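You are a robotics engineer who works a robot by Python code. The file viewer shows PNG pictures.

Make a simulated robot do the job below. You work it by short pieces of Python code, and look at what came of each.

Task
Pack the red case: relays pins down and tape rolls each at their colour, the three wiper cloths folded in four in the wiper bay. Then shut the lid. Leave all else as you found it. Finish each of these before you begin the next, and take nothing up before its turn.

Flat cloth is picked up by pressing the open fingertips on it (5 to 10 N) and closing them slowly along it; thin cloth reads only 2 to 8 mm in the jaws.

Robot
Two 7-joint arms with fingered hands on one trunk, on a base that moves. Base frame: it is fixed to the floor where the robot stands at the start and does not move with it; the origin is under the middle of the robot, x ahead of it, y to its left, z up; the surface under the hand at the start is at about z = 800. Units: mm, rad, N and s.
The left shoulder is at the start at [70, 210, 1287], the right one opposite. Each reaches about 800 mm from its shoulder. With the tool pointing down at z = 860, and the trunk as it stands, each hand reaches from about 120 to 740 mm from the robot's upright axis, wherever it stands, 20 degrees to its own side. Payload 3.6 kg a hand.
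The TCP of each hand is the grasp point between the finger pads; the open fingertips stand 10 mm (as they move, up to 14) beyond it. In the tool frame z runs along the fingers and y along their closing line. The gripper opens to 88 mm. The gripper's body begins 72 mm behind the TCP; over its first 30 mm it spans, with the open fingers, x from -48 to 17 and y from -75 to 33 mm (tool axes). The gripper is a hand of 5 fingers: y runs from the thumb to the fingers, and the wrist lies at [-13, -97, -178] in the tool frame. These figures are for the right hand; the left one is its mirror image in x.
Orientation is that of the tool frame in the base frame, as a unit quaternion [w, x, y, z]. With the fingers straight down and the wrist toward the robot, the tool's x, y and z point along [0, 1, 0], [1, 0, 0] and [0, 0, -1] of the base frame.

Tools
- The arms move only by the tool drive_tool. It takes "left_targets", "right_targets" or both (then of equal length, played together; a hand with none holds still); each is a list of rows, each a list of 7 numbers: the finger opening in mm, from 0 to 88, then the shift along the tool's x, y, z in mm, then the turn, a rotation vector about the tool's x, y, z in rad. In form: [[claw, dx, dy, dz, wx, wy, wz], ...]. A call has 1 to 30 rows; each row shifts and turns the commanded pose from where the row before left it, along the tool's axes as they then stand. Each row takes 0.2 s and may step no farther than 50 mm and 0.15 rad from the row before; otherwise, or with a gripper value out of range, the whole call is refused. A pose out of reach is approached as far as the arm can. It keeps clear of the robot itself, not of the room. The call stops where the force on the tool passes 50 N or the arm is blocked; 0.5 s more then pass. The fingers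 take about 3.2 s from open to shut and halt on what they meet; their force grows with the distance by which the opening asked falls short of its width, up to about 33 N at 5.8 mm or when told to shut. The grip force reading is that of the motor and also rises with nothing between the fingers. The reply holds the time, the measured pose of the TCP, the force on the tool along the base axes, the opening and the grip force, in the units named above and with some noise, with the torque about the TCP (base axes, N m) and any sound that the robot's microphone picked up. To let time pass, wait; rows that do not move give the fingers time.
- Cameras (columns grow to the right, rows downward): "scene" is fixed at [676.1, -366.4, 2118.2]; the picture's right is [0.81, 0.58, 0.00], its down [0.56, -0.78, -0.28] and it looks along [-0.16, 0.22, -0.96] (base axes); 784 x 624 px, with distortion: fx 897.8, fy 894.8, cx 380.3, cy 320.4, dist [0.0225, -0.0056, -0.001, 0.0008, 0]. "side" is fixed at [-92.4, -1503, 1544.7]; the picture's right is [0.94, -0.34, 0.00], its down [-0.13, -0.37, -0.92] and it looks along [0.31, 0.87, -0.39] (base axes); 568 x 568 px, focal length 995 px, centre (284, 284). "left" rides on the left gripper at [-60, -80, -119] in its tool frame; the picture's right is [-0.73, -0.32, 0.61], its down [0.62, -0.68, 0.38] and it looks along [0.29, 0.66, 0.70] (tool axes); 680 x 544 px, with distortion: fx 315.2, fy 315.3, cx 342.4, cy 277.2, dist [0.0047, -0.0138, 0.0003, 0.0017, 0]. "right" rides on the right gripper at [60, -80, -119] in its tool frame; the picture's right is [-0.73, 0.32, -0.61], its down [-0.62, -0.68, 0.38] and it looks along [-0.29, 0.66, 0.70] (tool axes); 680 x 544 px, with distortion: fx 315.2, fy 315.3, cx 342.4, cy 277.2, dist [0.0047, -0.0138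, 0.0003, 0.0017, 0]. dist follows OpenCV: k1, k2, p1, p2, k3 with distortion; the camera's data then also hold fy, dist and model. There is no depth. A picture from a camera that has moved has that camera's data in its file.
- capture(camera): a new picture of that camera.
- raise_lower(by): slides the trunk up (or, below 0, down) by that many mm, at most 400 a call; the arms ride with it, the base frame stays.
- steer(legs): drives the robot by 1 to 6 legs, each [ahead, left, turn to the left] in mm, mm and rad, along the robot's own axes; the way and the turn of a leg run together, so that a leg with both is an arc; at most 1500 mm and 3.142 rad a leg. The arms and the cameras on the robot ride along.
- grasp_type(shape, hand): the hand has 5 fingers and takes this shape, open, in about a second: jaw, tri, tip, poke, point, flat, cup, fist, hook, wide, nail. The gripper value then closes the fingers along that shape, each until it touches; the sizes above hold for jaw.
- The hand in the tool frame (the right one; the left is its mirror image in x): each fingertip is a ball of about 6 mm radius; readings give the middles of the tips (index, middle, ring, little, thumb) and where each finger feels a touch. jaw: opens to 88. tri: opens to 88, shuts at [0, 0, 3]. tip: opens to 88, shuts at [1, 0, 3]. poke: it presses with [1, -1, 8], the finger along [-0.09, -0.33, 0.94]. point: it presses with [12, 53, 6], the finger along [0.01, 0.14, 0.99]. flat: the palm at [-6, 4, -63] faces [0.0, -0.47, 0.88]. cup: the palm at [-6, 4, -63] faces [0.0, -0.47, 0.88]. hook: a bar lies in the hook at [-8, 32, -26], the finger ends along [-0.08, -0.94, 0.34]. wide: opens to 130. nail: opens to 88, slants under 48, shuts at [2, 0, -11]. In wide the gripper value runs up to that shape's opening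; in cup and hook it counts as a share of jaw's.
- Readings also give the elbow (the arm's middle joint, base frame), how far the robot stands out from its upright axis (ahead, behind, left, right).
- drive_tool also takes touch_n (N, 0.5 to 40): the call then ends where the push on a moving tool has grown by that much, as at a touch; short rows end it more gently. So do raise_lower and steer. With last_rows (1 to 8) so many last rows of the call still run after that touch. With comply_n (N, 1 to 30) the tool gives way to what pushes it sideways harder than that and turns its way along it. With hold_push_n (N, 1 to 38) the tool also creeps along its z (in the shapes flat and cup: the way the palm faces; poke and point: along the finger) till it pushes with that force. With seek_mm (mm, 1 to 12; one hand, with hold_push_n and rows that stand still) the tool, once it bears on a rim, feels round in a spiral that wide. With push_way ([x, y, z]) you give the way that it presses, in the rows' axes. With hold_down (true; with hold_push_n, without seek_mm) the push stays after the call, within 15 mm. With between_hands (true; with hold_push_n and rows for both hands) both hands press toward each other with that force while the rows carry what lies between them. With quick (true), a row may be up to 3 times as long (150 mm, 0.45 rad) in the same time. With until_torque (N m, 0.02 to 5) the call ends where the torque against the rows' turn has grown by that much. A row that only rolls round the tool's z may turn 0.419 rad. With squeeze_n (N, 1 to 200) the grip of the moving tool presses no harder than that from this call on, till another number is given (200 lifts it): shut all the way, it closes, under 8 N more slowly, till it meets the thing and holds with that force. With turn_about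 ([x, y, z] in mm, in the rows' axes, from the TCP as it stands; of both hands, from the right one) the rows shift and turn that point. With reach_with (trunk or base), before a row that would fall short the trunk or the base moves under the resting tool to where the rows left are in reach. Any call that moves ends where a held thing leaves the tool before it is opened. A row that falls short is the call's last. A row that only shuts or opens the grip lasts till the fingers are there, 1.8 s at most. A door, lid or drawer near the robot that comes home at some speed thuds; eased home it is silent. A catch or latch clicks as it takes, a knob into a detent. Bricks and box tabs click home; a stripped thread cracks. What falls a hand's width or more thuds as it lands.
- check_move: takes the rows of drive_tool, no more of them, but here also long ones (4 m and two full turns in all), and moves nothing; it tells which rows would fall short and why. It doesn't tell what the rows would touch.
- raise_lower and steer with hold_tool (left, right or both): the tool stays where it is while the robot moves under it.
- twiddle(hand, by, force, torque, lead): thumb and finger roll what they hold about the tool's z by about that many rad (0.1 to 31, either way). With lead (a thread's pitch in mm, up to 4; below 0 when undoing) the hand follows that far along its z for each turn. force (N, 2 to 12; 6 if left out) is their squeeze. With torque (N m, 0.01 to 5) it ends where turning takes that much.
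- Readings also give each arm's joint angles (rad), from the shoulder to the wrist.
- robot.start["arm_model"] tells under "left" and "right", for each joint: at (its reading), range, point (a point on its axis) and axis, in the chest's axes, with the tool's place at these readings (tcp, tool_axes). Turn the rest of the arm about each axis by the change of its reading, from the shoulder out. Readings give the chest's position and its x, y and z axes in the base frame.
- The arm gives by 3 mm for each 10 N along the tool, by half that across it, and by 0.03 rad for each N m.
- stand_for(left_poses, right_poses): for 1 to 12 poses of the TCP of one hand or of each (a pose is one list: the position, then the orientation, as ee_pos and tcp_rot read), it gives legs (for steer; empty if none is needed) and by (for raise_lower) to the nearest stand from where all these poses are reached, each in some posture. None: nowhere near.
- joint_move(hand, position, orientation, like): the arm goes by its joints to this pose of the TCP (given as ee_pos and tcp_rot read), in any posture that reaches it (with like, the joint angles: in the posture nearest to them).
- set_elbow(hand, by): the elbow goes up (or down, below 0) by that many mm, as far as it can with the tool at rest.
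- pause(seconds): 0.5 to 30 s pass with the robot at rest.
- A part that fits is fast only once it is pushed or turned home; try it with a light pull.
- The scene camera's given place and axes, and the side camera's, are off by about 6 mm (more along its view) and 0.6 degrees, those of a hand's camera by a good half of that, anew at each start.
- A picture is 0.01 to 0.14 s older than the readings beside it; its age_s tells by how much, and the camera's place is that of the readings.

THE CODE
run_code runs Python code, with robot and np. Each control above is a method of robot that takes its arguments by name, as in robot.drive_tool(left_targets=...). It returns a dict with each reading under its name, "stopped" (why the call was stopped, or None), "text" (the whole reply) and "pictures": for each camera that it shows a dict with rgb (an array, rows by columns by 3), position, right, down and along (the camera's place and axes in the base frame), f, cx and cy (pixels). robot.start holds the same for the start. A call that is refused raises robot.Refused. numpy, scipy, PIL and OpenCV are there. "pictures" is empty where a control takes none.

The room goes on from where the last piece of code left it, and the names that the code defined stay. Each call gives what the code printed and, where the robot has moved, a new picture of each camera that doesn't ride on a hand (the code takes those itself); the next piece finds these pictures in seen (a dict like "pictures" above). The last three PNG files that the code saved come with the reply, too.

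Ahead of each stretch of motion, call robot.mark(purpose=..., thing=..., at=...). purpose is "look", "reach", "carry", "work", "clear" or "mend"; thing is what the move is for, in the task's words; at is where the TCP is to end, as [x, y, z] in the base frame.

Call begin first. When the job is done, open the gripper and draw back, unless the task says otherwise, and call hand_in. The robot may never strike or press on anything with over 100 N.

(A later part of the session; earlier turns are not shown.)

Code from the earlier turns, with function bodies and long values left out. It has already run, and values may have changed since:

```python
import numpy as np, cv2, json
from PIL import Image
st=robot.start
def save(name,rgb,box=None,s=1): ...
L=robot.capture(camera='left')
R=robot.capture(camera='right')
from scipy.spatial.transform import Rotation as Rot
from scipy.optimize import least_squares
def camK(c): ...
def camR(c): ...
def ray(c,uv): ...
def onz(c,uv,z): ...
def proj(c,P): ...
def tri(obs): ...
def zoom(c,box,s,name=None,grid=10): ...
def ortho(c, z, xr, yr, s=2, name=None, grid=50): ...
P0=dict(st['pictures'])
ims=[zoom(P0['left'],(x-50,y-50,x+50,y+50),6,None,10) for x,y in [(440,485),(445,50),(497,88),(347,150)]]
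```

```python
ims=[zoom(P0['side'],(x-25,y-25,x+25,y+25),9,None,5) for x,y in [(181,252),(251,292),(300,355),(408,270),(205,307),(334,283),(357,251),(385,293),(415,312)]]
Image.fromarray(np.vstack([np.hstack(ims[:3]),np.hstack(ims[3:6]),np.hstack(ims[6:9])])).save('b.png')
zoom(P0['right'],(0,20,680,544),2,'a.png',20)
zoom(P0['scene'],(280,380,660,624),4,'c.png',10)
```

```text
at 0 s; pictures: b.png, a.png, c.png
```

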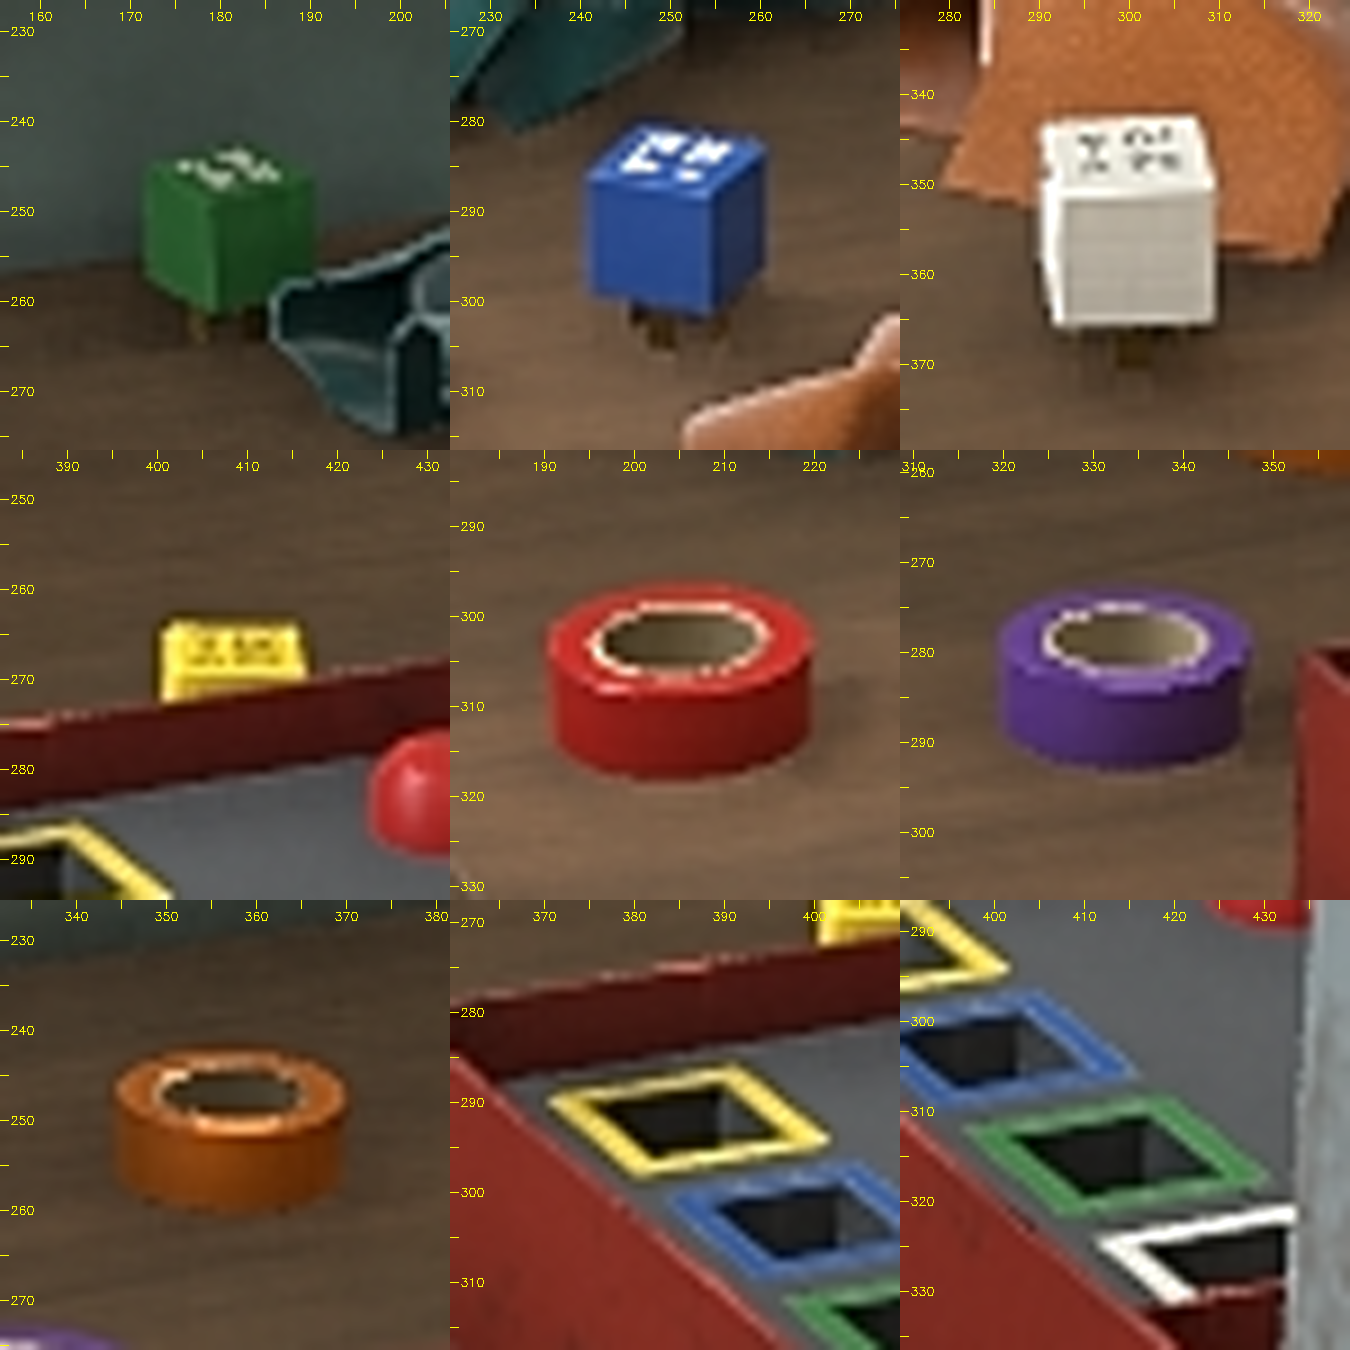

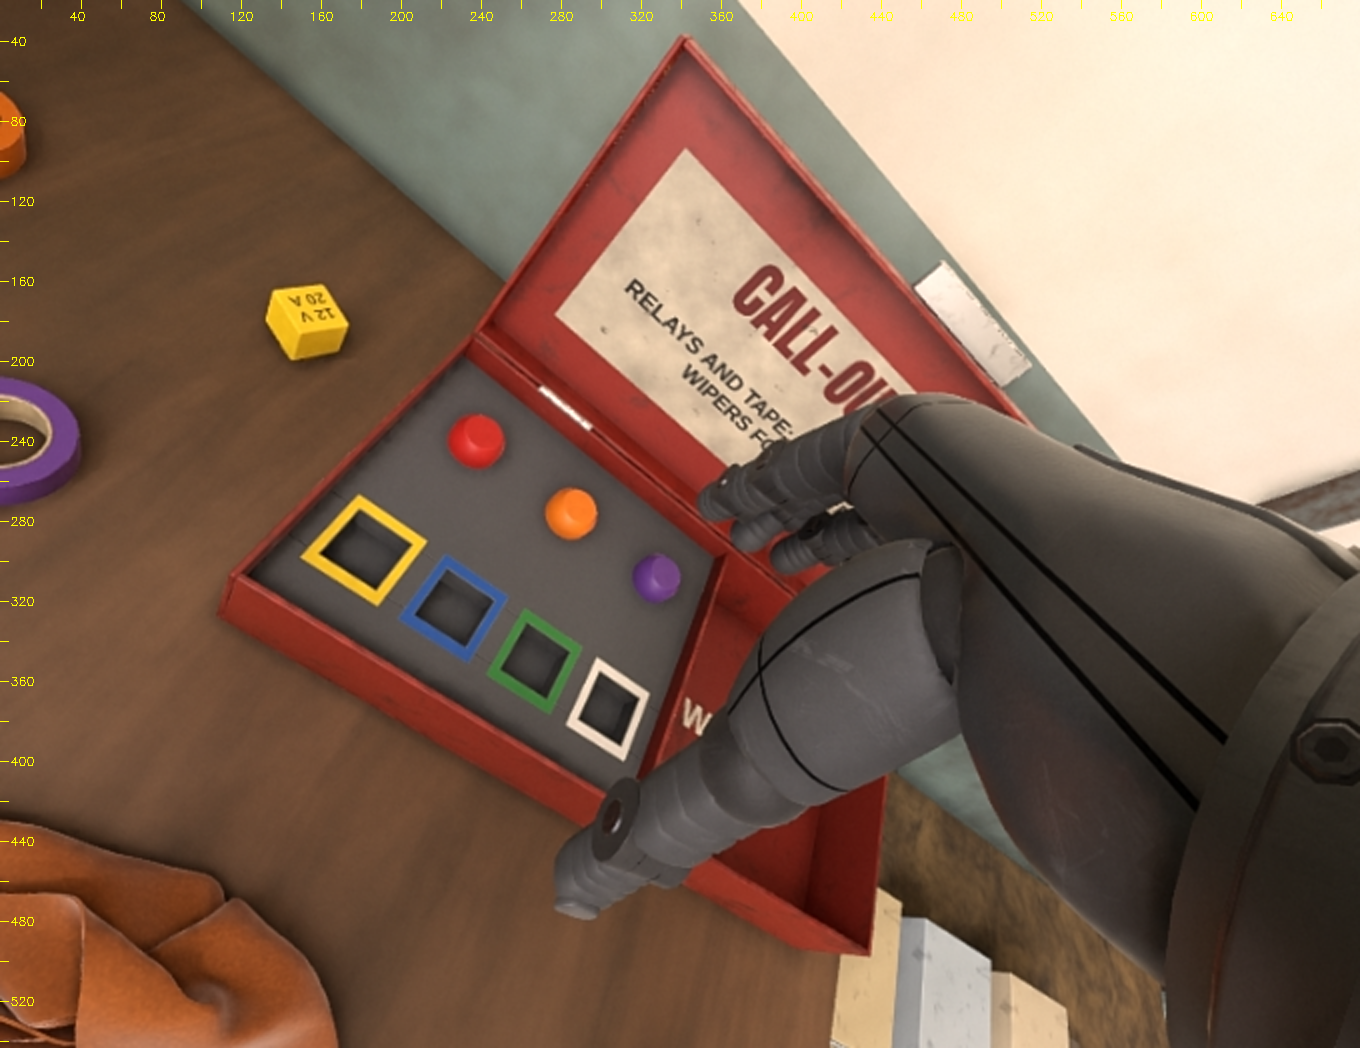

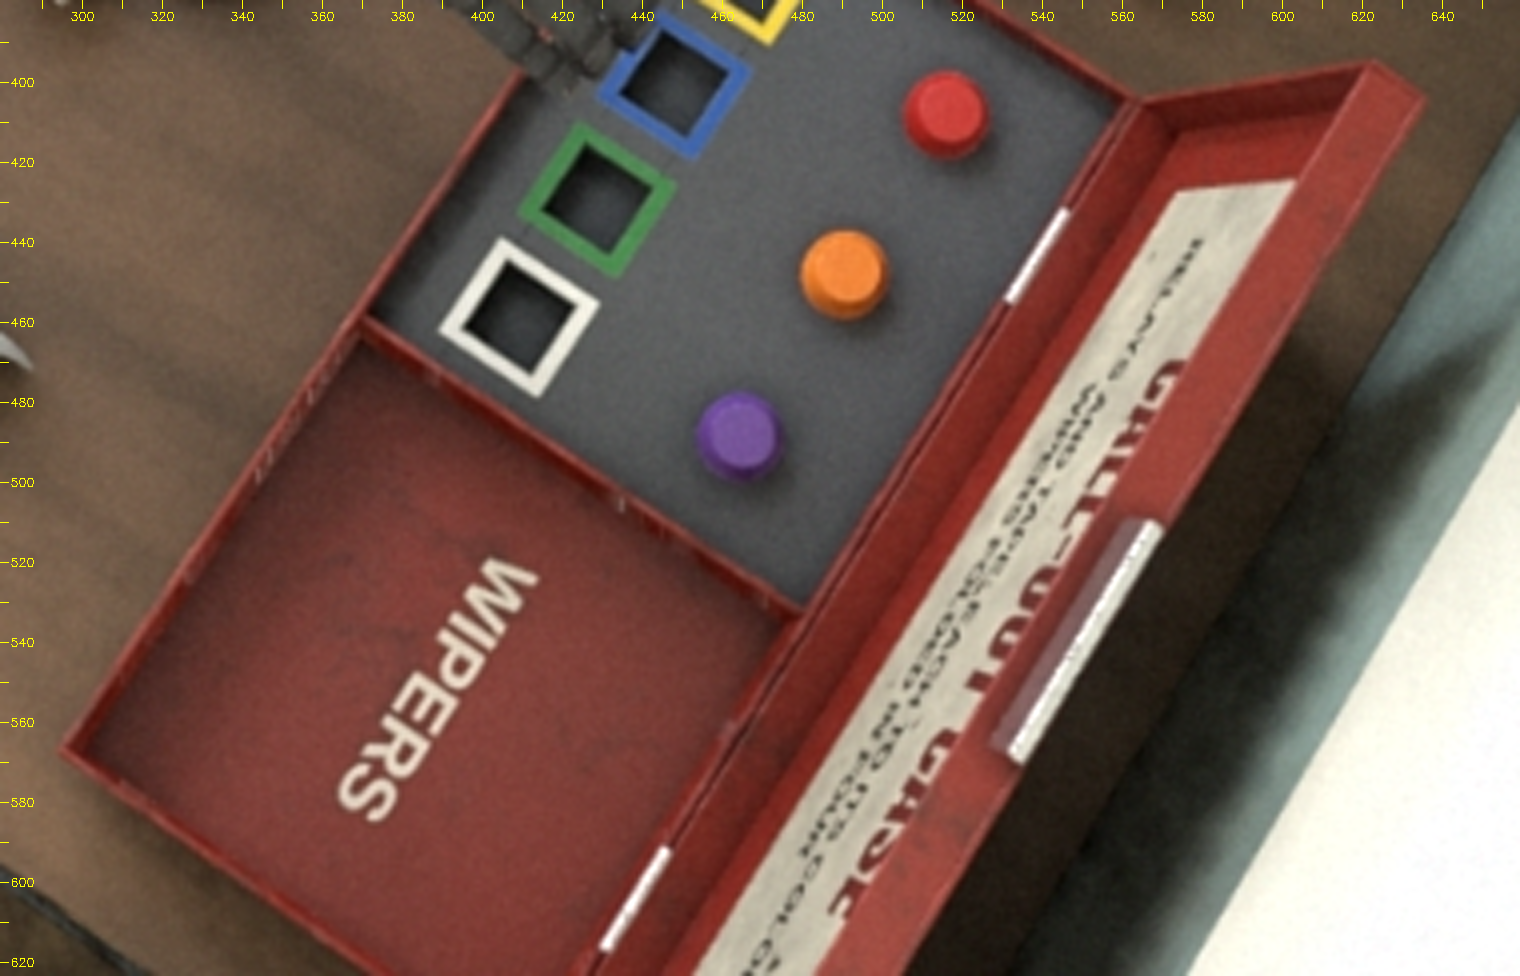

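```python
def Z(x0,y0,s,ox=0,oy=0):
    return lambda X,Y:np.array([(X-ox+0.5)/s+x0-0.5,(Y-oy+0.5)/s+y0-0.5])
OBS=[]  # (cam dict, cam name, point name, uv, sigma)
def ob(c,cn,pn,uv,sg=0.5): OBS.append((c,cn,pn,np.array(uv,float),sg))
S=P0['scene'];SD=P0['side'];CL=P0['left'];CR=P0['right']
z=Z(370,325,6)
for n,pts in dict(y=[(557,170),(705,265),(614,400),(465,302)],b=[(446,338),(590,436),(497,572),(351,473)],g=[(330,512),(477,606),(384,749),(235,650)],w=[(212,685),(362,784),(267,928),(117,825)]).items():
    for i,p in enumerate(pts): ob(S,'scene',f'F{n}{i}',z(*p),0.4)
for n,p in dict(r=(884,494),o=(733,734),p=(575,980)).items(): ob(S,'scene','Peg'+n,z(*p),0.4)
ob(S,'scene','c0',z(498,57));ob(S,'scene','hingeA0',z(1055,645),0.7);ob(S,'scene','hingeA1',z(974,783),0.7)
z=Z(280,380,4)
ob(S,'scene','c3',z(60,750));ob(S,'scene','lid0',z(1374,59),0.7);ob(S,'scene','lab0',z(1177,192),0.7)
z=Z(90,130,4)
for n,pts in dict(y=[(240,674),(359,548),(495,642),(395,773)],b=[(438,796),(531,668),(658,753),(576,885)],g=[(612,908),(690,777),(805,854),(739,988)],w=[(772,1008),(835,874),(940,946),(888,1082)]).items():
    for i,p in enumerate(pts): ob(CR,'right',f'F{n}{i}',z(*p),0.4)
for n,p in dict(r=(603,423),o=(800,567),p=(970,703)).items(): ob(CR,'right','Peg'+n,z(*p),0.5)
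ob(CR,'right','c0',z(102,708),0.8);ob(CR,'right','c0b',z(75,790),1);ob(CR,'right','hingeA0',z(719,336),0.7);ob(CR,'right','hingeA1',z(822,416),0.7);ob(CR,'right','lab0',z(750,188),0.7)
zz=Z(0,20,2)
ob(CR,'right','c3',zz(871,956),0.8);ob(CR,'right','lid0',zz(685,34),1)
# side
z=Z(360,268,9,450,900)
for i,p in enumerate([(545,1100),(738,1063),(833,1140),(638,1180)]): ob(SD,'side',f'Fy{i}',z(*p),0.5)
z=Z(390,287,9,900,900)
for i,p in enumerate([(960,1127),(1168,1093),(1272,1177),(1068,1218)]): ob(SD,'side',f'Fg{i}',z(*p),0.6)
z=Z(130,210,3)
ob(SD,'side','c0',z(669,211),0.6);ob(SD,'side','c0b',z(668,304),0.6);ob(SD,'side','c3',z(1028,517),0.6);ob(SD,'side','c3b',z(1021,628),0.6)
ob(SD,'side','t0',z(462,815),0.7);ob(SD,'side','t1',z(12,152),1.0);ob(SD,'side','t2',z(833,40),1.0)
z=Z(100,40,2)
ob(S,'scene','t0',z(23,867),0.8);ob(S,'scene','t1',z(641,42),0.8);ob(S,'scene','t2',z(1303,428),0.8)
ob(CL,'left','t2',np.array([386,259])/1.5,1.0)
# tape top centres
ob(S,'scene','Tr',Z(321,181,8,480,480)(717,708),0.4);ob(S,'scene','Tp',Z(466,258,8,960,480)(1202,712),0.4);ob(S,'scene','To',Z(572,229,8,480,960)(735,1186),0.4)
ob(SD,'side','Tr',Z(180,282,9,450,450)(681,638),0.4);ob(SD,'side','Tp',Z(309,258,9,900,450)(1126,639),0.4);ob(SD,'side','To',Z(332,226,9,0,900)(232,1093),0.4)
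ob(CL,'left','Tp',Z(447,38,6,0,600)(288,860),0.8);ob(CL,'left','To',Z(297,100,6,600,600)(878,878),0.6)
# relays: corner index ccw seen from above
def rel(c,cn,n,z,pts,bot=False,sg=0.5):
    for i,p in pts.items(): ob(c,cn,f"R{n}{'B' if bot else 'T'}{i}",z(*p),sg)
# blue scene: top corners: (630,160)=x-,(772,133)=y+,(803,265)=x+,(662,292)=y- ; ccw from x+: x+,y+,x-,y-
rel(S,'scene','b',Z(371,204,8,480,0),{0:(803,265),1:(772,133),2:(630,160),3:(662,292)})
rel(SD,'side','b',Z(226,267,9,450,0),{0:(767,137),1:(645,121),2:(584,180),3:(712,198)})
rel(SD,'side','b',Z(226,267,9,450,0),{0:(767,255),2:(587,299),3:(712,317)},True)
# white: (1310,232)= (x+,y+) ; (1213,122)=(x-,y+); (1096,214)=(x-,y-); (1190,325)=(x+,y-)
rel(S,'scene','w',Z(265,337,8,960,0),{0:(1310,232),1:(1213,122),2:(1096,214),3:(1190,325)})
rel(SD,'side','w',Z(275,330,9,900,0),{0:(1197,115),1:(1040,122),2:(1056,197),3:(1216,190)})
rel(SD,'side','w',Z(275,330,9,900,0),{2:(1056,327),3:(1216,322)},True)
# yellow
rel(S,'scene','y',Z(531,326,8,0,480),{0:(355,724),1:(270,597),2:(148,675),3:(232,803)})
rel(CR,'right','y',Z(90,130,4),{0:(288,127),1:(186,140),2:(240,227),3:(338,208)})
rel(CR,'right','y',Z(90,130,4),{1:(171,202),2:(226,281),3:(318,265)},True)
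rel(CL,'left','y',Z(395,0,6,600,0),{0:(773,70),1:(800,140),2:(942,52)},sg=1)
rel(CL,'left','y',Z(395,0,6,600,0),{1:(851,264),2:(992,163)},True)
# green left cam
rel(CL,'left','g',Z(390,435,6),{0:(213,85),1:(44,304),2:(258,584),3:(440,347)},sg=0.7)
rel(CL,'left','g',Z(390,435,6),{0:(318,84),2:(366,535),3:(531,320)},True,sg=0.7)
rel(S,'scene','g',Z(417,71,8),{1:(330,172)},sg=1)
rel(S,'scene','g',Z(417,71,8),{0:(280,352),3:(153,315)},True,sg=1)
print(len(OBS))
names=sorted(set(o[2] for o in OBS))
for n in names:
    o=[(a[0],a[3]) for a in OBS if a[2]==n]
    if len(o)>1:
        P,e=tri(o);print(n,P.round(1),e)
    else: print(n,'single',onz(o[0][0],o[0][1],835).round(1))
```

```text
125
Fb0 [590.6 -93.2 850.2] [array([-0.9,  0.4]), array([-0.5, -1.4])]
Fb1 [632.3 -92.1 847.9] [array([-0.7,  0.4]), array([-0.4, -0.9])]
Fb2 [ 633.  -132.1  849.4] [array([-0.4,  0.2]), array([-0.2, -0.6])]
Fb3 [ 591.2 -133.   850.1] [array([-0.6,  0.2]), array([-0.2, -0.8])]
Fg0 [ 592.2 -143.7  852.2] [array([-0.7, -0.2]), array([ 1.1, -1.9]), array([-0.6,  0.4])]
Fg1 [ 634.1 -142.7  852.1] [array([-0.6,  0.6]), array([ 1.2, -2.3]), array([-1.4,  0.5])]
Fg2 [ 635.6 -182.6  851.8] [array([-0.3,  0.2]), array([ 1.4, -1.8]), array([-1.3,  0.7])]
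Fg3 [ 593.8 -183.8  851.1] [array([-0.2,  0.2]), array([ 1.3, -1.6]), array([-1.1,  0.4])]
Fw0 [ 593.4 -193.8  849.8] [array([-0.7,  0.1]), array([-0.2, -1. ])]
Fw1 [ 635.3 -192.6  849.6] [array([-0.9,  0.2]), array([-0.3, -1.2])]
Fw2 [ 636.7 -232.7  848.8] [array([-0.7,  0.1]), array([-0.2, -0.9])]
Fw3 [ 594.4 -233.6  849.7] [array([-0.7,  0. ]), array([-0.1, -0.9])]
Fy0 [589.1 -43.5 852.1] [array([-0.6,  0.4]), array([ 1.2, -2.2]), array([-0.9,  0.3])]
Fy1 [631.1 -42.4 853. ] [array([-0.8,  0.3]), array([ 1.3, -2.5]), array([-0.9,  0.6])]
Fy2 [632.2 -81.9 852.5] [array([-0.4,  0.1]), array([ 1.7, -2. ]), array([-1.1,  0.6])]
Fy3 [590.2 -83.3 851.6] [array([-0.3,  0.6]), array([ 1.2, -1.9]), array([-1.2,  0.3])]
Pego [ 699.8 -134.2  865.3] [array([-0.3,  0.1]), array([-0.1, -0.3])]
Pegp [ 701.7 -202.5  863.8] [array([-0.5,  0.2]), array([-0.2, -0.5])]
Pegr [697.1 -65.9 863.1] [array([-0.2,  0.2]), array([-0.2, -0.4])]
RbB0 single [415.5  38.  835. ]
RbB2 single [375.5  29.5 835. ]
RbB3 single [395.9  13.1 835. ]
RbT0 [423.9  62.6 849.3] [array([-0. , -0.1]), array([0., 0.])]
RbT1 [403.8  81.2 848.5] [array([0.1, 0.2]), array([-0.2, -0.1])]
RbT2 [384.8  61.6 846.2] [array([0.1, 0.3]), array([-0.2, -0.1])]
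RbT3 [405.4  43.2 846.8] [array([0.1, 0.3]), array([-0.2, -0.1])]
RgB0 [349.  285.6 815.9] [array([ 1.9, -0.2]), array([ 0.6, -0.5])]
RgB2 single [314.2 295.3 835. ]
RgB3 [323.1 278.  814.3] [array([1.9, 0.2]), array([ 0.5, -0.3])]
RgT0 single [350.6 289.8 835. ]
RgT1 [340.3 311.8 841.5] [array([ 2.2, -1.1]), array([ 0.5, -0.8])]
RgT2 single [314.3 307.1 835. ]
RgT3 single [323.8 280.9 835. ]
RwB2 single [ 374.4 -234.9  835. ]
RwB3 single [ 400.7 -242.4  835. ]
RwT0 [ 418.2 -187.4  845.7] [array([0., 0.]), array([-0., -0.])]
RwT1 [ 391.2 -181.2  845.9] [array([-0. , -0.1]), array([0.1, 0. ])]
RwT2 [ 384.4 -207.4  844.9] [array([0., 0.]), array([-0., -0.])]
RwT3 [ 411.1 -214.   844.9] [array([0.1, 0.2]), array([-0.2, -0.1])]
RyB1 [700.2  62.  817.7] [array([-0.1, -3.1]), array([2.9, 0.4])]
RyB2 [690.1  36.6 817.9] [array([-0. , -2.5]), array([2.4, 0.3])]
RyB3 single [699.   18.6 835. ]
RyT0 [724.9  51.3 844.7] [array([0.2, 0.1]), array([-0.5, -2.8]), array([2.7, 0.2])]
RyT1 [699.5  62.1 844.2] [array([-0. ,  0.5]), array([-0.9, -2.6]), array([2.1, 0.1])]
RyT2 [689.8  37.9 841.4] [array([0.3, 0.4]), array([-1.1, -2.1]), array([ 2.3, -0.3])]
RyT3 [714.6  26.3 840.6] [array([-0.3,  0.4]), array([-0.5, -0.5])]
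To [678.3 215.8 827.6] [array([ 1.5, -0.2]), array([-1. ,  0.4]), array([ 0.9, -1.3])]
Tp [571.5  79.7 827.2] [array([0.9, 0. ]), array([-0.7,  0.5]), array([ 0.6, -1.4])]
Tr [317.   51.9 829.2] [array([-0.1, -0.1]), array([0.1, 0. ])]
c0 [561.8 -32.  869.7] [array([-0.9, -0.7]), array([ 1.9, -2.3]), array([-0.1,  0.5])]
c0b [561.  -32.5 811. ] [array([ 2. , -1.1]), array([-1. ,  0.2])]
c3 [ 574.8 -424.4  867.3] [array([-0.8,  0.4]), array([ 0.2, -2.1]), array([-1.2,  0.2])]
c3b single [ 552.2 -465.9  835. ]
hingeA0 [748.9 -73.7 866.2] [array([-0.5,  0.4]), array([-0.4, -0.7])]
hingeA1 [ 750.8 -112.5  867.5] [array([-0.9,  0.6]), array([-0.6, -1.1])]
lab0 [775.4 -52.8 895.9] [array([-0.5,  0.5]), array([-0.5, -0.8])]
lid0 [ 789.3  -24.4 1050.8] [array([-0.7,  1.1]), array([-0.9, -1.9])]
t0 [ 274.6 -476.7  803.3] [array([0., 0.]), array([-0., -0.])]
t1 [248.6 338.5 810.8] [array([0.4, 0.2]), array([-0.3, -0.5])]
t2 [861.1 361.6 808. ] [array([-1.6,  0.6]), array([ 2.1, -0. ]), array([ 0.7, -1.3])]
at 0 s; pictures: none, as the robot has not moved
```

```python
CAMOFF={k:np.zeros(6) for k in ['scene','side','left','right']}
def cor(c,cn,off=None):
    if off is None: off=CAMOFF[cn]
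    R=camR(c); d=dict(c)
    d['position']=np.array(c['position'],float)+off[:3]@R
    R2=Rot.from_rotvec(off[3:]).as_matrix().T@R
    d['right'],d['down'],d['along']=R2
    return d
def R2(a): return np.array([[np.cos(a),-np.sin(a)],[np.sin(a),np.cos(a)]])
M=dict(zt=808.,zf=851.,F=41.,fx=611.,fy=-63.,fa=0.03,fp=50.,rw=28.,rh=25.,rt=37.,th=19.,zpeg=865.,
       Rb_x=404,Rb_y=62,Rb_a=0.03-np.pi/4,Rw_x=401,Rw_y=-197,Rw_a=-0.24,Ry_x=707,Ry_y=44,Ry_a=-0.4,Rg_x=332,Rg_y=296,Rg_a=-1.2,
       Tr_x=317,Tr_y=52,Tp_x=571,Tp_y=80,To_x=678,To_y=216,Pegr_x=697,Pegr_y=-66,Pego_x=700,Pego_y=-134,Pegp_x=702,Pegp_y=-202,
       t0_x=274,t0_y=-476,t1_x=248,t1_y=338,t2_x=861,t2_y=361,c0_x=561,c0_y=-32,c3_x=574,c3_y=-424,zc=868.)
for n,p in dict(hingeA0=[749,-74,866],hingeA1=[751,-112,866],lab0=[775,-53,896],lid0=[789,-24,1051]).items():
    for a,v in zip('xyz',p): M[n+'_'+a]=float(v)
def pt(M,n):
    if n+'_z' in M: return np.array([M[n+'_x'],M[n+'_y'],M[n+'_z']])
    if n[0]=='F':
        k='ybgw'.index(n[1]); s=[(-1,1),(1,1),(1,-1),(-1,-1),(0,0)][int(n[2])]
        q=np.array([M['fx'],M['fy']])+R2(M['fa'])@(np.array(s)*M['F']/2+[0,-k*M['fp']])
        return np.r_[q,M['zf']]
    if n[0]=='R':
        b=n[:2]; s=[(1,1),(-1,1),(-1,-1),(1,-1)][int(n[3])]
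        q=np.array([M[b+'_x'],M[b+'_y']])+R2(M[b+'_a'])@(np.array(s)*M['rw']/2)
        return np.r_[q,M['zt']+M['rt']-(M['rh'] if n[2]=='B' else 0)]
    if n[0]=='T': return np.array([M[n+'_x'],M[n+'_y'],M['zt']+M['th']])
    if n[:3]=='Peg': return np.array([M[n+'_x'],M[n+'_y'],M['zpeg']])
    if n[0]=='t': return np.array([M[n+'_x'],M[n+'_y'],M['zt']])
    if n[0]=='c': return np.array([M[n[:2]+'_x'],M[n[:2]+'_y'],M['zt'] if n[-1]=='b' else M['zc']])
PRI={}  # name:(value,sigma)
def fit(verbose=True):
    keys=list(M); cams=list(CAMOFF)
    x0=np.r_[[M[k] for k in keys],np.concatenate([CAMOFF[c] for c in cams])]
    groups={}
    for o in OBS: groups.setdefault(id(o[0]),[]).append(o)
    def res(x,det=False):
        m=dict(zip(keys,x)); offs={c:x[len(keys)+6*i:len(keys)+6*i+6] for i,c in enumerate(cams)}
        r=[];D=[]
        for g in groups.values():
            c=cor(g[0][0],g[0][1],offs[g[0][1]])
            e=proj(c,np.array([pt(m,o[2]) for o in g]))-np.array([o[3] for o in g])
            r.append((e/np.array([o[4] for o in g])[:,None]).ravel())
            if det: D+= [(o[1],o[2],ee.round(1)) for o,ee in zip(g,e)]
        if det: return D
        for c in cams:
            k=1 if c in('scene','side') else 0.55
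            r.append(offs[c]/(k*np.array([3.5,3.5,6 if k==1 else 3.5,.006,.006,.006])))
        for k,(v,s) in PRI.items(): r.append([(m[k]-v)/s])
        r.append((x[:len(keys)]-x0[:len(keys)])/500)
        return np.concatenate(r)
    sol=least_squares(res,x0,loss='soft_l1',f_scale=2,x_scale='jac')
    cov=np.linalg.pinv(sol.jac.T@sol.jac); sd=np.sqrt(np.diag(cov))
    for k,v in zip(keys,sol.x): M[k]=v
    for i,c in enumerate(cams): CAMOFF[c]=sol.x[len(keys)+6*i:len(keys)+6*i+6]
    if verbose:
        print(', '.join(f"{k}={M[k]:.3f}({s:.3f})" if k.endswith('a') else f"{k}={M[k]:.1f}({s:.1f})" for k,s in zip(keys,sd)))
        for c in cams: print(c,CAMOFF[c][:3].round(1),np.degrees(CAMOFF[c][3:]).round(2))
        D=res(sol.x,True); print('rms',np.sqrt(np.mean([d[2]@d[2] for d in D])), [d for d in D if np.abs(d[2]).max()>1.3])
fit()
```

```text
zt=803.8(1.9), zf=847.9(1.8), F=41.1(0.2), fx=610.3(1.6), fy=-61.8(1.5), fa=0.030(0.002), fp=50.7(0.2), rw=27.3(0.2), rh=26.0(0.4), rt=38.0(0.8), th=19.7(0.9), zpeg=863.5(1.9), Rb_x=402.2(1.5), Rb_y=64.2(1.6), Rb_a=-0.732(0.017), Rw_x=398.8(1.5), Rw_y=-198.0(1.6), Rw_a=-0.248(0.015), Ry_x=706.8(1.9), Ry_y=44.2(1.7), Ry_a=-0.404(0.010), Rg_x=330.5(1.6), Rg_y=293.9(2.0), Rg_a=-1.239(0.008), Tr_x=314.4(1.6), Tr_y=53.8(1.7), Tp_x=569.5(1.7), Tp_y=79.5(1.6), To_x=676.8(2.0), To_y=215.8(1.9), Pegr_x=697.0(1.8), Pegr_y=-65.7(1.6), Pego_x=700.3(1.9), Pego_y=-134.3(1.6), Pegp_x=701.8(1.8), Pegp_y=-202.8(1.7), t0_x=271.8(1.8), t0_y=-479.3(2.3), t1_x=245.9(2.1), t1_y=342.9(2.6), t2_x=860.0(2.6), t2_y=361.7(2.6), c0_x=561.3(1.6), c0_y=-30.0(1.6), c3_x=573.8(1.7), c3_y=-425.8(2.0), zc=864.8(1.8), hingeA0_x=749.2(2.1), hingeA0_y=-73.6(1.7), hingeA0_z=866.1(2.4), hingeA1_x=751.2(2.1), hingeA1_y=-112.6(1.7), hingeA1_z=867.1(2.4), lab0_x=775.7(2.2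), lab0_y=-52.7(1.7), lab0_z=895.9(2.2), lid0_x=789.7(2.1), lid0_y=-24.3(1.7), lid0_z=1051.2(1.8)
scene [ 0.  -0.3 -4.6] [-0.01 -0.05  0.1 ]
side [ 1.1 -1.1  2.3] [-0.18 -0.12  0.03]
left [2.1 0.3 0.7] [-0.13  0.15  0.24]
right [ 0.1 -0.9 -1. ] [-0.   -0.07  0.05]
rms 0.619741881754009 [('left', 'RyT2', array([-0.3, -3.5]))]
at 0 s; pictures: none, as the robot has not moved
```

```python
OBS[:]=[o for o in OBS if not(o[1]=='left' and o[2]=='RyT2')]
fit(False)
Sc=cor(S,'scene');Sd=cor(SD,'side');Cl=cor(CL,'left');Cr=cor(CR,'right')
z=Z(90,130,4)
q=onz(Cr,np.array([z(*p) for p in [(279,667),(359,579),(465,649),(389,741)]]),M['zf']);print(q.round(1),np.linalg.norm(q-np.roll(q,1,0),axis=1))
z=Z(100,40,2)
print('floor line',onz(Sc,np.array([z(200,135),z(440,280)]),0).round(0))
print('corner paint',tri([(Cl,np.array([151,78])/1.5),(Sd,np.array([415,112]))]))
for zz in [1000,1050,1100]: print(zz,onz(Sc,np.array([z(945,2),z(1366,236)]),zz).round(0))
# tape sizes
z=Z(447,38,6,0,600)
print(onz(Cl,np.array([z(107,935),z(478,765),z(166,925),z(408,795)]),M['zt']+M['th']).round(1))
ortho(Cl,M['zt']+M['th'],(530,610),(40,120),8,'a.png',10)
ortho(Cr,M['zf'],(550,760),(-250,-20),5,'b.png',10)
zoom(P0['left'],(250,140,680,544),3,'c.png',20)
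```

```text
[[595.  -47.3 848. ]
 [624.2 -46.4 848. ]
 [625.5 -76.2 848. ]
 [595.1 -76.6 848. ]] [29.31785419 29.30591041 29.87498685 30.42878843]
floor line [[-409.  323.    0.]
 [ -27.  341.    0.]]
corner paint (array([ 865.40096919,  361.85971983, 1052.633815  ]), [array([1.8, 0.7]), array([-0.2, -0.9])])
1000 [[ 467.  389. 1000.]
 [ 798.  400. 1000.]]
1050 [[ 477.  355. 1050.]
 [ 793.  366. 1050.]]
1100 [[ 486.  322. 1100.]
 [ 788.  332. 1100.]]
[[585.9  99.9 823.5]
 [556.1  58.  823.5]
 [577.7  94.8 823.5]
 [561.6  65.  823.5]]
at 0 s; pictures: a.png, b.png, c.png
```

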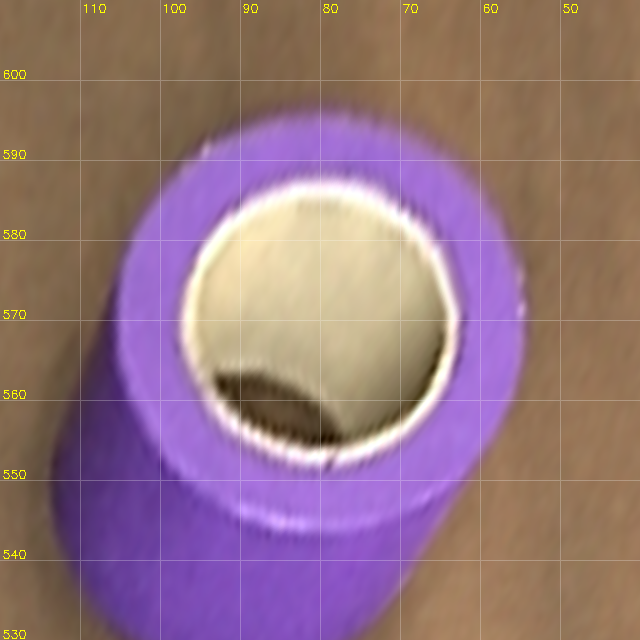

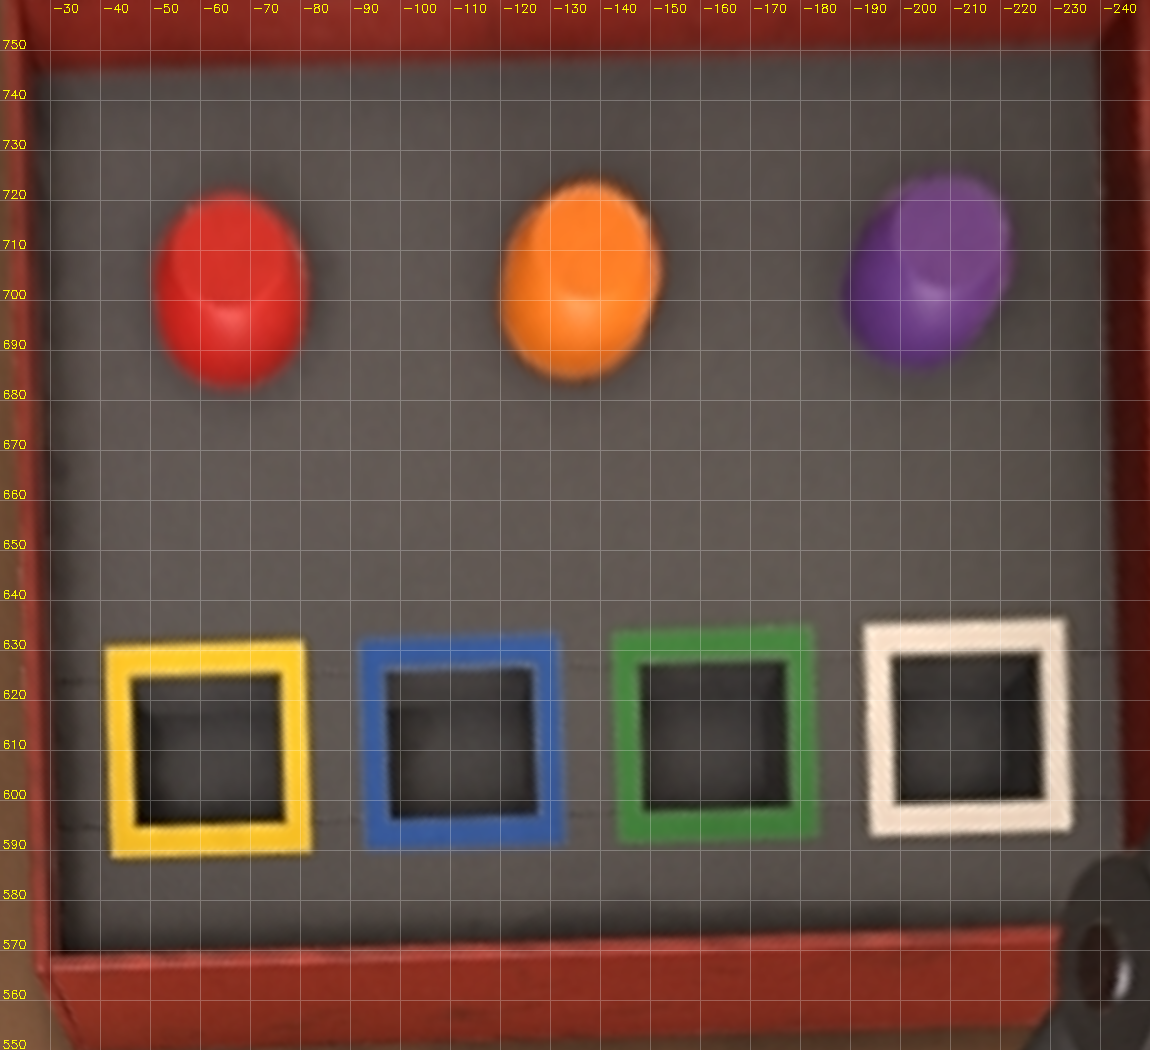

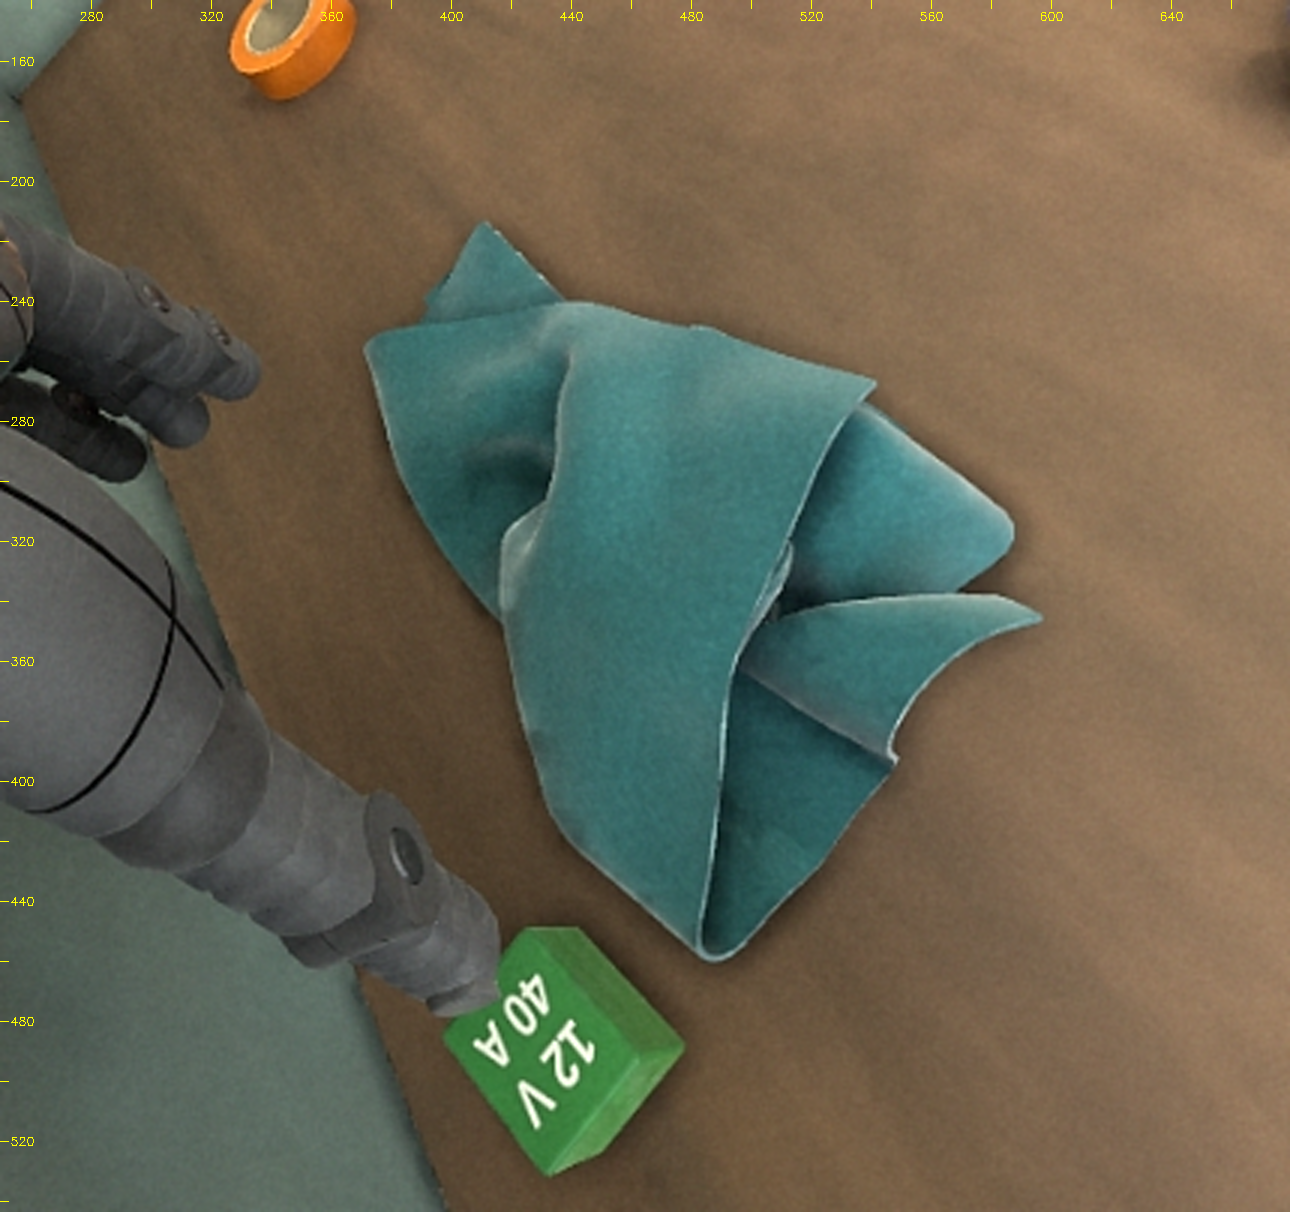

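```python
from scipy.spatial.transform import Slerp
LAST=dict(st)
LOG=[]
def upd(r):
    for k,v in r.items():
        if k not in('pictures',): LAST[k]=v
    LOG.append({k:v for k,v in r.items() if k!='pictures'})
    return r
def Rq(q): return Rot.from_quat([q[1],q[2],q[3],q[0]])
def qR(R): q=R.as_quat(); return [float(q[3]),float(q[0]),float(q[1]),float(q[2])]
def pose(h): return np.array(LAST[h+'_ee_pos'],float),Rq(LAST[h+'_tcp_rot'])
R0=Rot.from_matrix(np.array([[0,1,0],[1,0,0],[0,0,-1.]]))
def ori(yaw=0,pitch=0,lean=0):
    # degrees. yaw about base z; pitch>0: fingers point forward (wrist lower); lean>0: top of hand leans to the left (+y at yaw 0)
    return Rot.from_euler('z',yaw,degrees=True)*Rot.from_euler('y',-pitch,degrees=True)*Rot.from_euler('x',-lean,degrees=True)*R0
def ypl(R):
    e=(R*R0.inv()).as_euler('ZYX',degrees=True); return np.array([e[0],-e[1],-e[2]]).round(2)
OPEN={'left':88.,'right':88.}
def plan(h,wps,v=42.,w=0.135,blend=40.,ease=True,start=None,o0=None,orate=None):
    """wps: list of (pos,R or None,opening or None). returns list of (pos,R,open) samples"""
    p0,Ra=start if start is not None else pose(h)
    P=[np.array(p0,float)];Rs=[Ra];O=[OPEN[h] if o0 is None else o0]
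    for wp in wps:
        wp=list(wp)+[None,None]
        P.append(np.array(wp[0],float));Rs.append(wp[1] if wp[1] is not None else Rs[-1]);O.append(wp[2] if wp[2] is not None else O[-1])
    n=len(P); sl=Slerp(np.arange(n),Rot.concatenate(Rs)); P=np.array(P)
    L=np.maximum(np.linalg.norm(np.diff(P,axis=0),axis=1),1e-6)
    u=np.linspace(0,n-1,400*(n-1)+1)
    X=np.c_[[np.interp(u,np.arange(n),P[:,k]) for k in range(3)]].T
    for i in range(1,n-1):
        b=min(blend,L[i-1]*0.5,L[i]*0.5); a0=i-b/L[i-1];a1=i+b/L[i]
        A=P[i]+(P[i-1]-P[i])*b/L[i-1];B=P[i]+(P[i+1]-P[i])*b/L[i]
        m=(u>=a0)&(u<=a1)
        t=np.where(u[m]<=i,0.5*(u[m]-a0)/(i-a0),0.5+0.5*(u[m]-i)/(a1-i))[:,None]
        X[m]=(1-t)**2*A+2*t*(1-t)*P[i]+t*t*B
    RR=sl(u);OO=np.interp(u,np.arange(n),O)
    ds=np.maximum(np.linalg.norm(np.diff(X,axis=0),axis=1)/v,(RR[:-1].inv()*RR[1:]).magnitude()/w)
    if orate: ds=np.maximum(ds,np.abs(np.diff(OO))/orate)
    s=np.r_[0,np.cumsum(ds+1e-9)]
    return dict(s=s,X=X,u=u,sl=sl,OO=OO,T=s[-1],ease=ease)
def sample(pl,N=None):
    if N is None: N=nrows(pl)
    wts=np.ones(N)
    if pl['ease'] and N>=4: wts[0]=0.55;wts[-1]=0.3;wts[-2]=0.7
    c=np.cumsum(wts)/wts.sum()*pl['T']
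    uu=np.clip(np.interp(c,pl['s'],pl['u']),0,pl['u'][-1])
    X=np.c_[[np.interp(uu,pl['u'],pl['X'][:,k]) for k in range(3)]].T
    return [(X[i],pl['sl'](uu[i]),float(np.interp(uu[i],pl['u'],pl['OO']))) for i in range(N)]
def nrows(pl):
    n=max(1,int(np.ceil(pl['T'])))
    if pl['ease'] and n>=3: n=int(np.ceil(pl['T']+1.45))
    return n
def torows(p,R,sm):
    rows=[]
    for X,Rn,o in sm:
        rows.append([round(float(o),1)]+[float(a) for a in R.inv().apply(X-p)]+[float(a) for a in (R.inv()*Rn).as_rotvec()])
        p,R=X,Rn
    return rows
def show(r,hs=('left','right')):
    if r.get('stopped'): print('STOPPED:',r['stopped'])
    for h in hs:
        p,R=pose(h); print(h,'t',LAST['t'],p,ypl(R),'F',LAST[h+'_force'],'open',LAST[h+'_opening'],'grip',LAST[h+'_gripper_force'])
    for k in r:
        if k not in st and k not in('pictures',): print('  ',k,r[k])
def mkrows(left=None,right=None,N=None,tail=0,**kw):
    pls={h:plan(h,w,**kw) for h,w in(('left',left),('right',right)) if w is not None}
    if N is None: N=max(nrows(p) for p in pls.values())
    out={}
    for h,pl in pls.items():
        rows=torows(*pose(h),sample(pl,N))
        rows+=[[rows[-1][0],0,0,0,0,0,0]]*tail
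        out[h+'_targets']=rows
    return out
def go(left=None,right=None,opts=None,quiet=False,**kw):
    a=mkrows(left,right,**kw); n=len(next(iter(a.values())))
    for i in range(0,n,30):
        r=upd(robot.drive_tool(**{k:v[i:i+30] for k,v in a.items()},**(opts or {})))
        for k,v in a.items(): OPEN[k[:-8]]=v[i:i+30][-1][0]
        if r.get('stopped'): break
    if not quiet: show(r,[k[:-8] for k in a])
    return r
def chk(left=None,right=None,**kw):
    a=mkrows(left,right,**kw); print(len(next(iter(a.values()))),'rows'); print(robot.check_move(**{k:v[:30] for k,v in a.items()})['text'])
def grip(left=None,right=None,n=1,quiet=False,**opts):
    a={}
    for h,o in(('left',left),('right',right)):
        if o is not None: a[h+'_targets']=[[o,0,0,0,0,0,0]]*n; OPEN[h]=o
    r=upd(robot.drive_tool(**a,**opts))
    if not quiet: show(r,[k[:-8] for k in a])
    return r
def cap(cn): return robot.capture(camera=cn)['pictures'][cn]
robot.mark(purpose='reach',thing='white relay',at=[399,-198,832])
r=upd(robot.grasp_type(shape='tri',hand='right'));print(r['text'])
c=cap('right');zoom(c,(0,0,680,544),1.5,'a.png',0)
```

```text
t: 0.9
left_ee_pos: [391.6, 265.6, 918.1]
left_tcp_rot: [-0.001, 0.707, 0.707, -0.001]
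left_force: [0.0, -0.1, 0.3]
left_moment: [0.01, 0.01, 0.0]
left_opening: 87.6
left_gripper_force: 0.0
left_shape: jaw
left_fingertips: [[-5.0, 49.3, 1.1], [9.1, 49.5, 3.2], [22.6, 49.8, 0.2], [35.9, 47.9, -16.4], [-0.3, -50.2, 1.0]]
left_joint angles: [-0.26, 0.195, 0.159, 2.288, 0.25, -1.396, 0.01]
left_elbow: [20.0, 274.0, 990.0]
right_ee_pos: [551.4, -136.8, 1040.2]
right_tcp_rot: [0.0, 0.707, 0.707, 0.0]
right_force: [0.2, 0.0, 0.0]
right_moment: [0.0, 0.03, 0.0]
right_opening: 86.5
right_gripper_force: 0.1
right_shape: tri
right_fingertips: [[7.1, 48.7, 2.3], [-7.3, 50.3, 3.3], [-21.0, -6.0, -41.8], [-30.2, -7.5, -47.6], [0.2, -49.5, 0.9]]
right_joint angles: [1.503, 0.763, -1.703, 1.911, -2.313, 1.203, -1.812]
right_elbow: [311.0, -401.0, 1267.0]
trunk travel left (down, up): [-823.0, 117.0]
robot x, y, heading: [-3.8, 0.2, -0.002]
stands out: [620.0, 270.0, 330.0, 470.0]
chest position: [2.6, -0.1, 1286.8]
chest axes: [[1.0, 0.0, -0.002], [0.0, 1.0, 0.0001], [0.002, -0.0001, 1.0]]
at 1 s; pictures: scene, side, a.png
```

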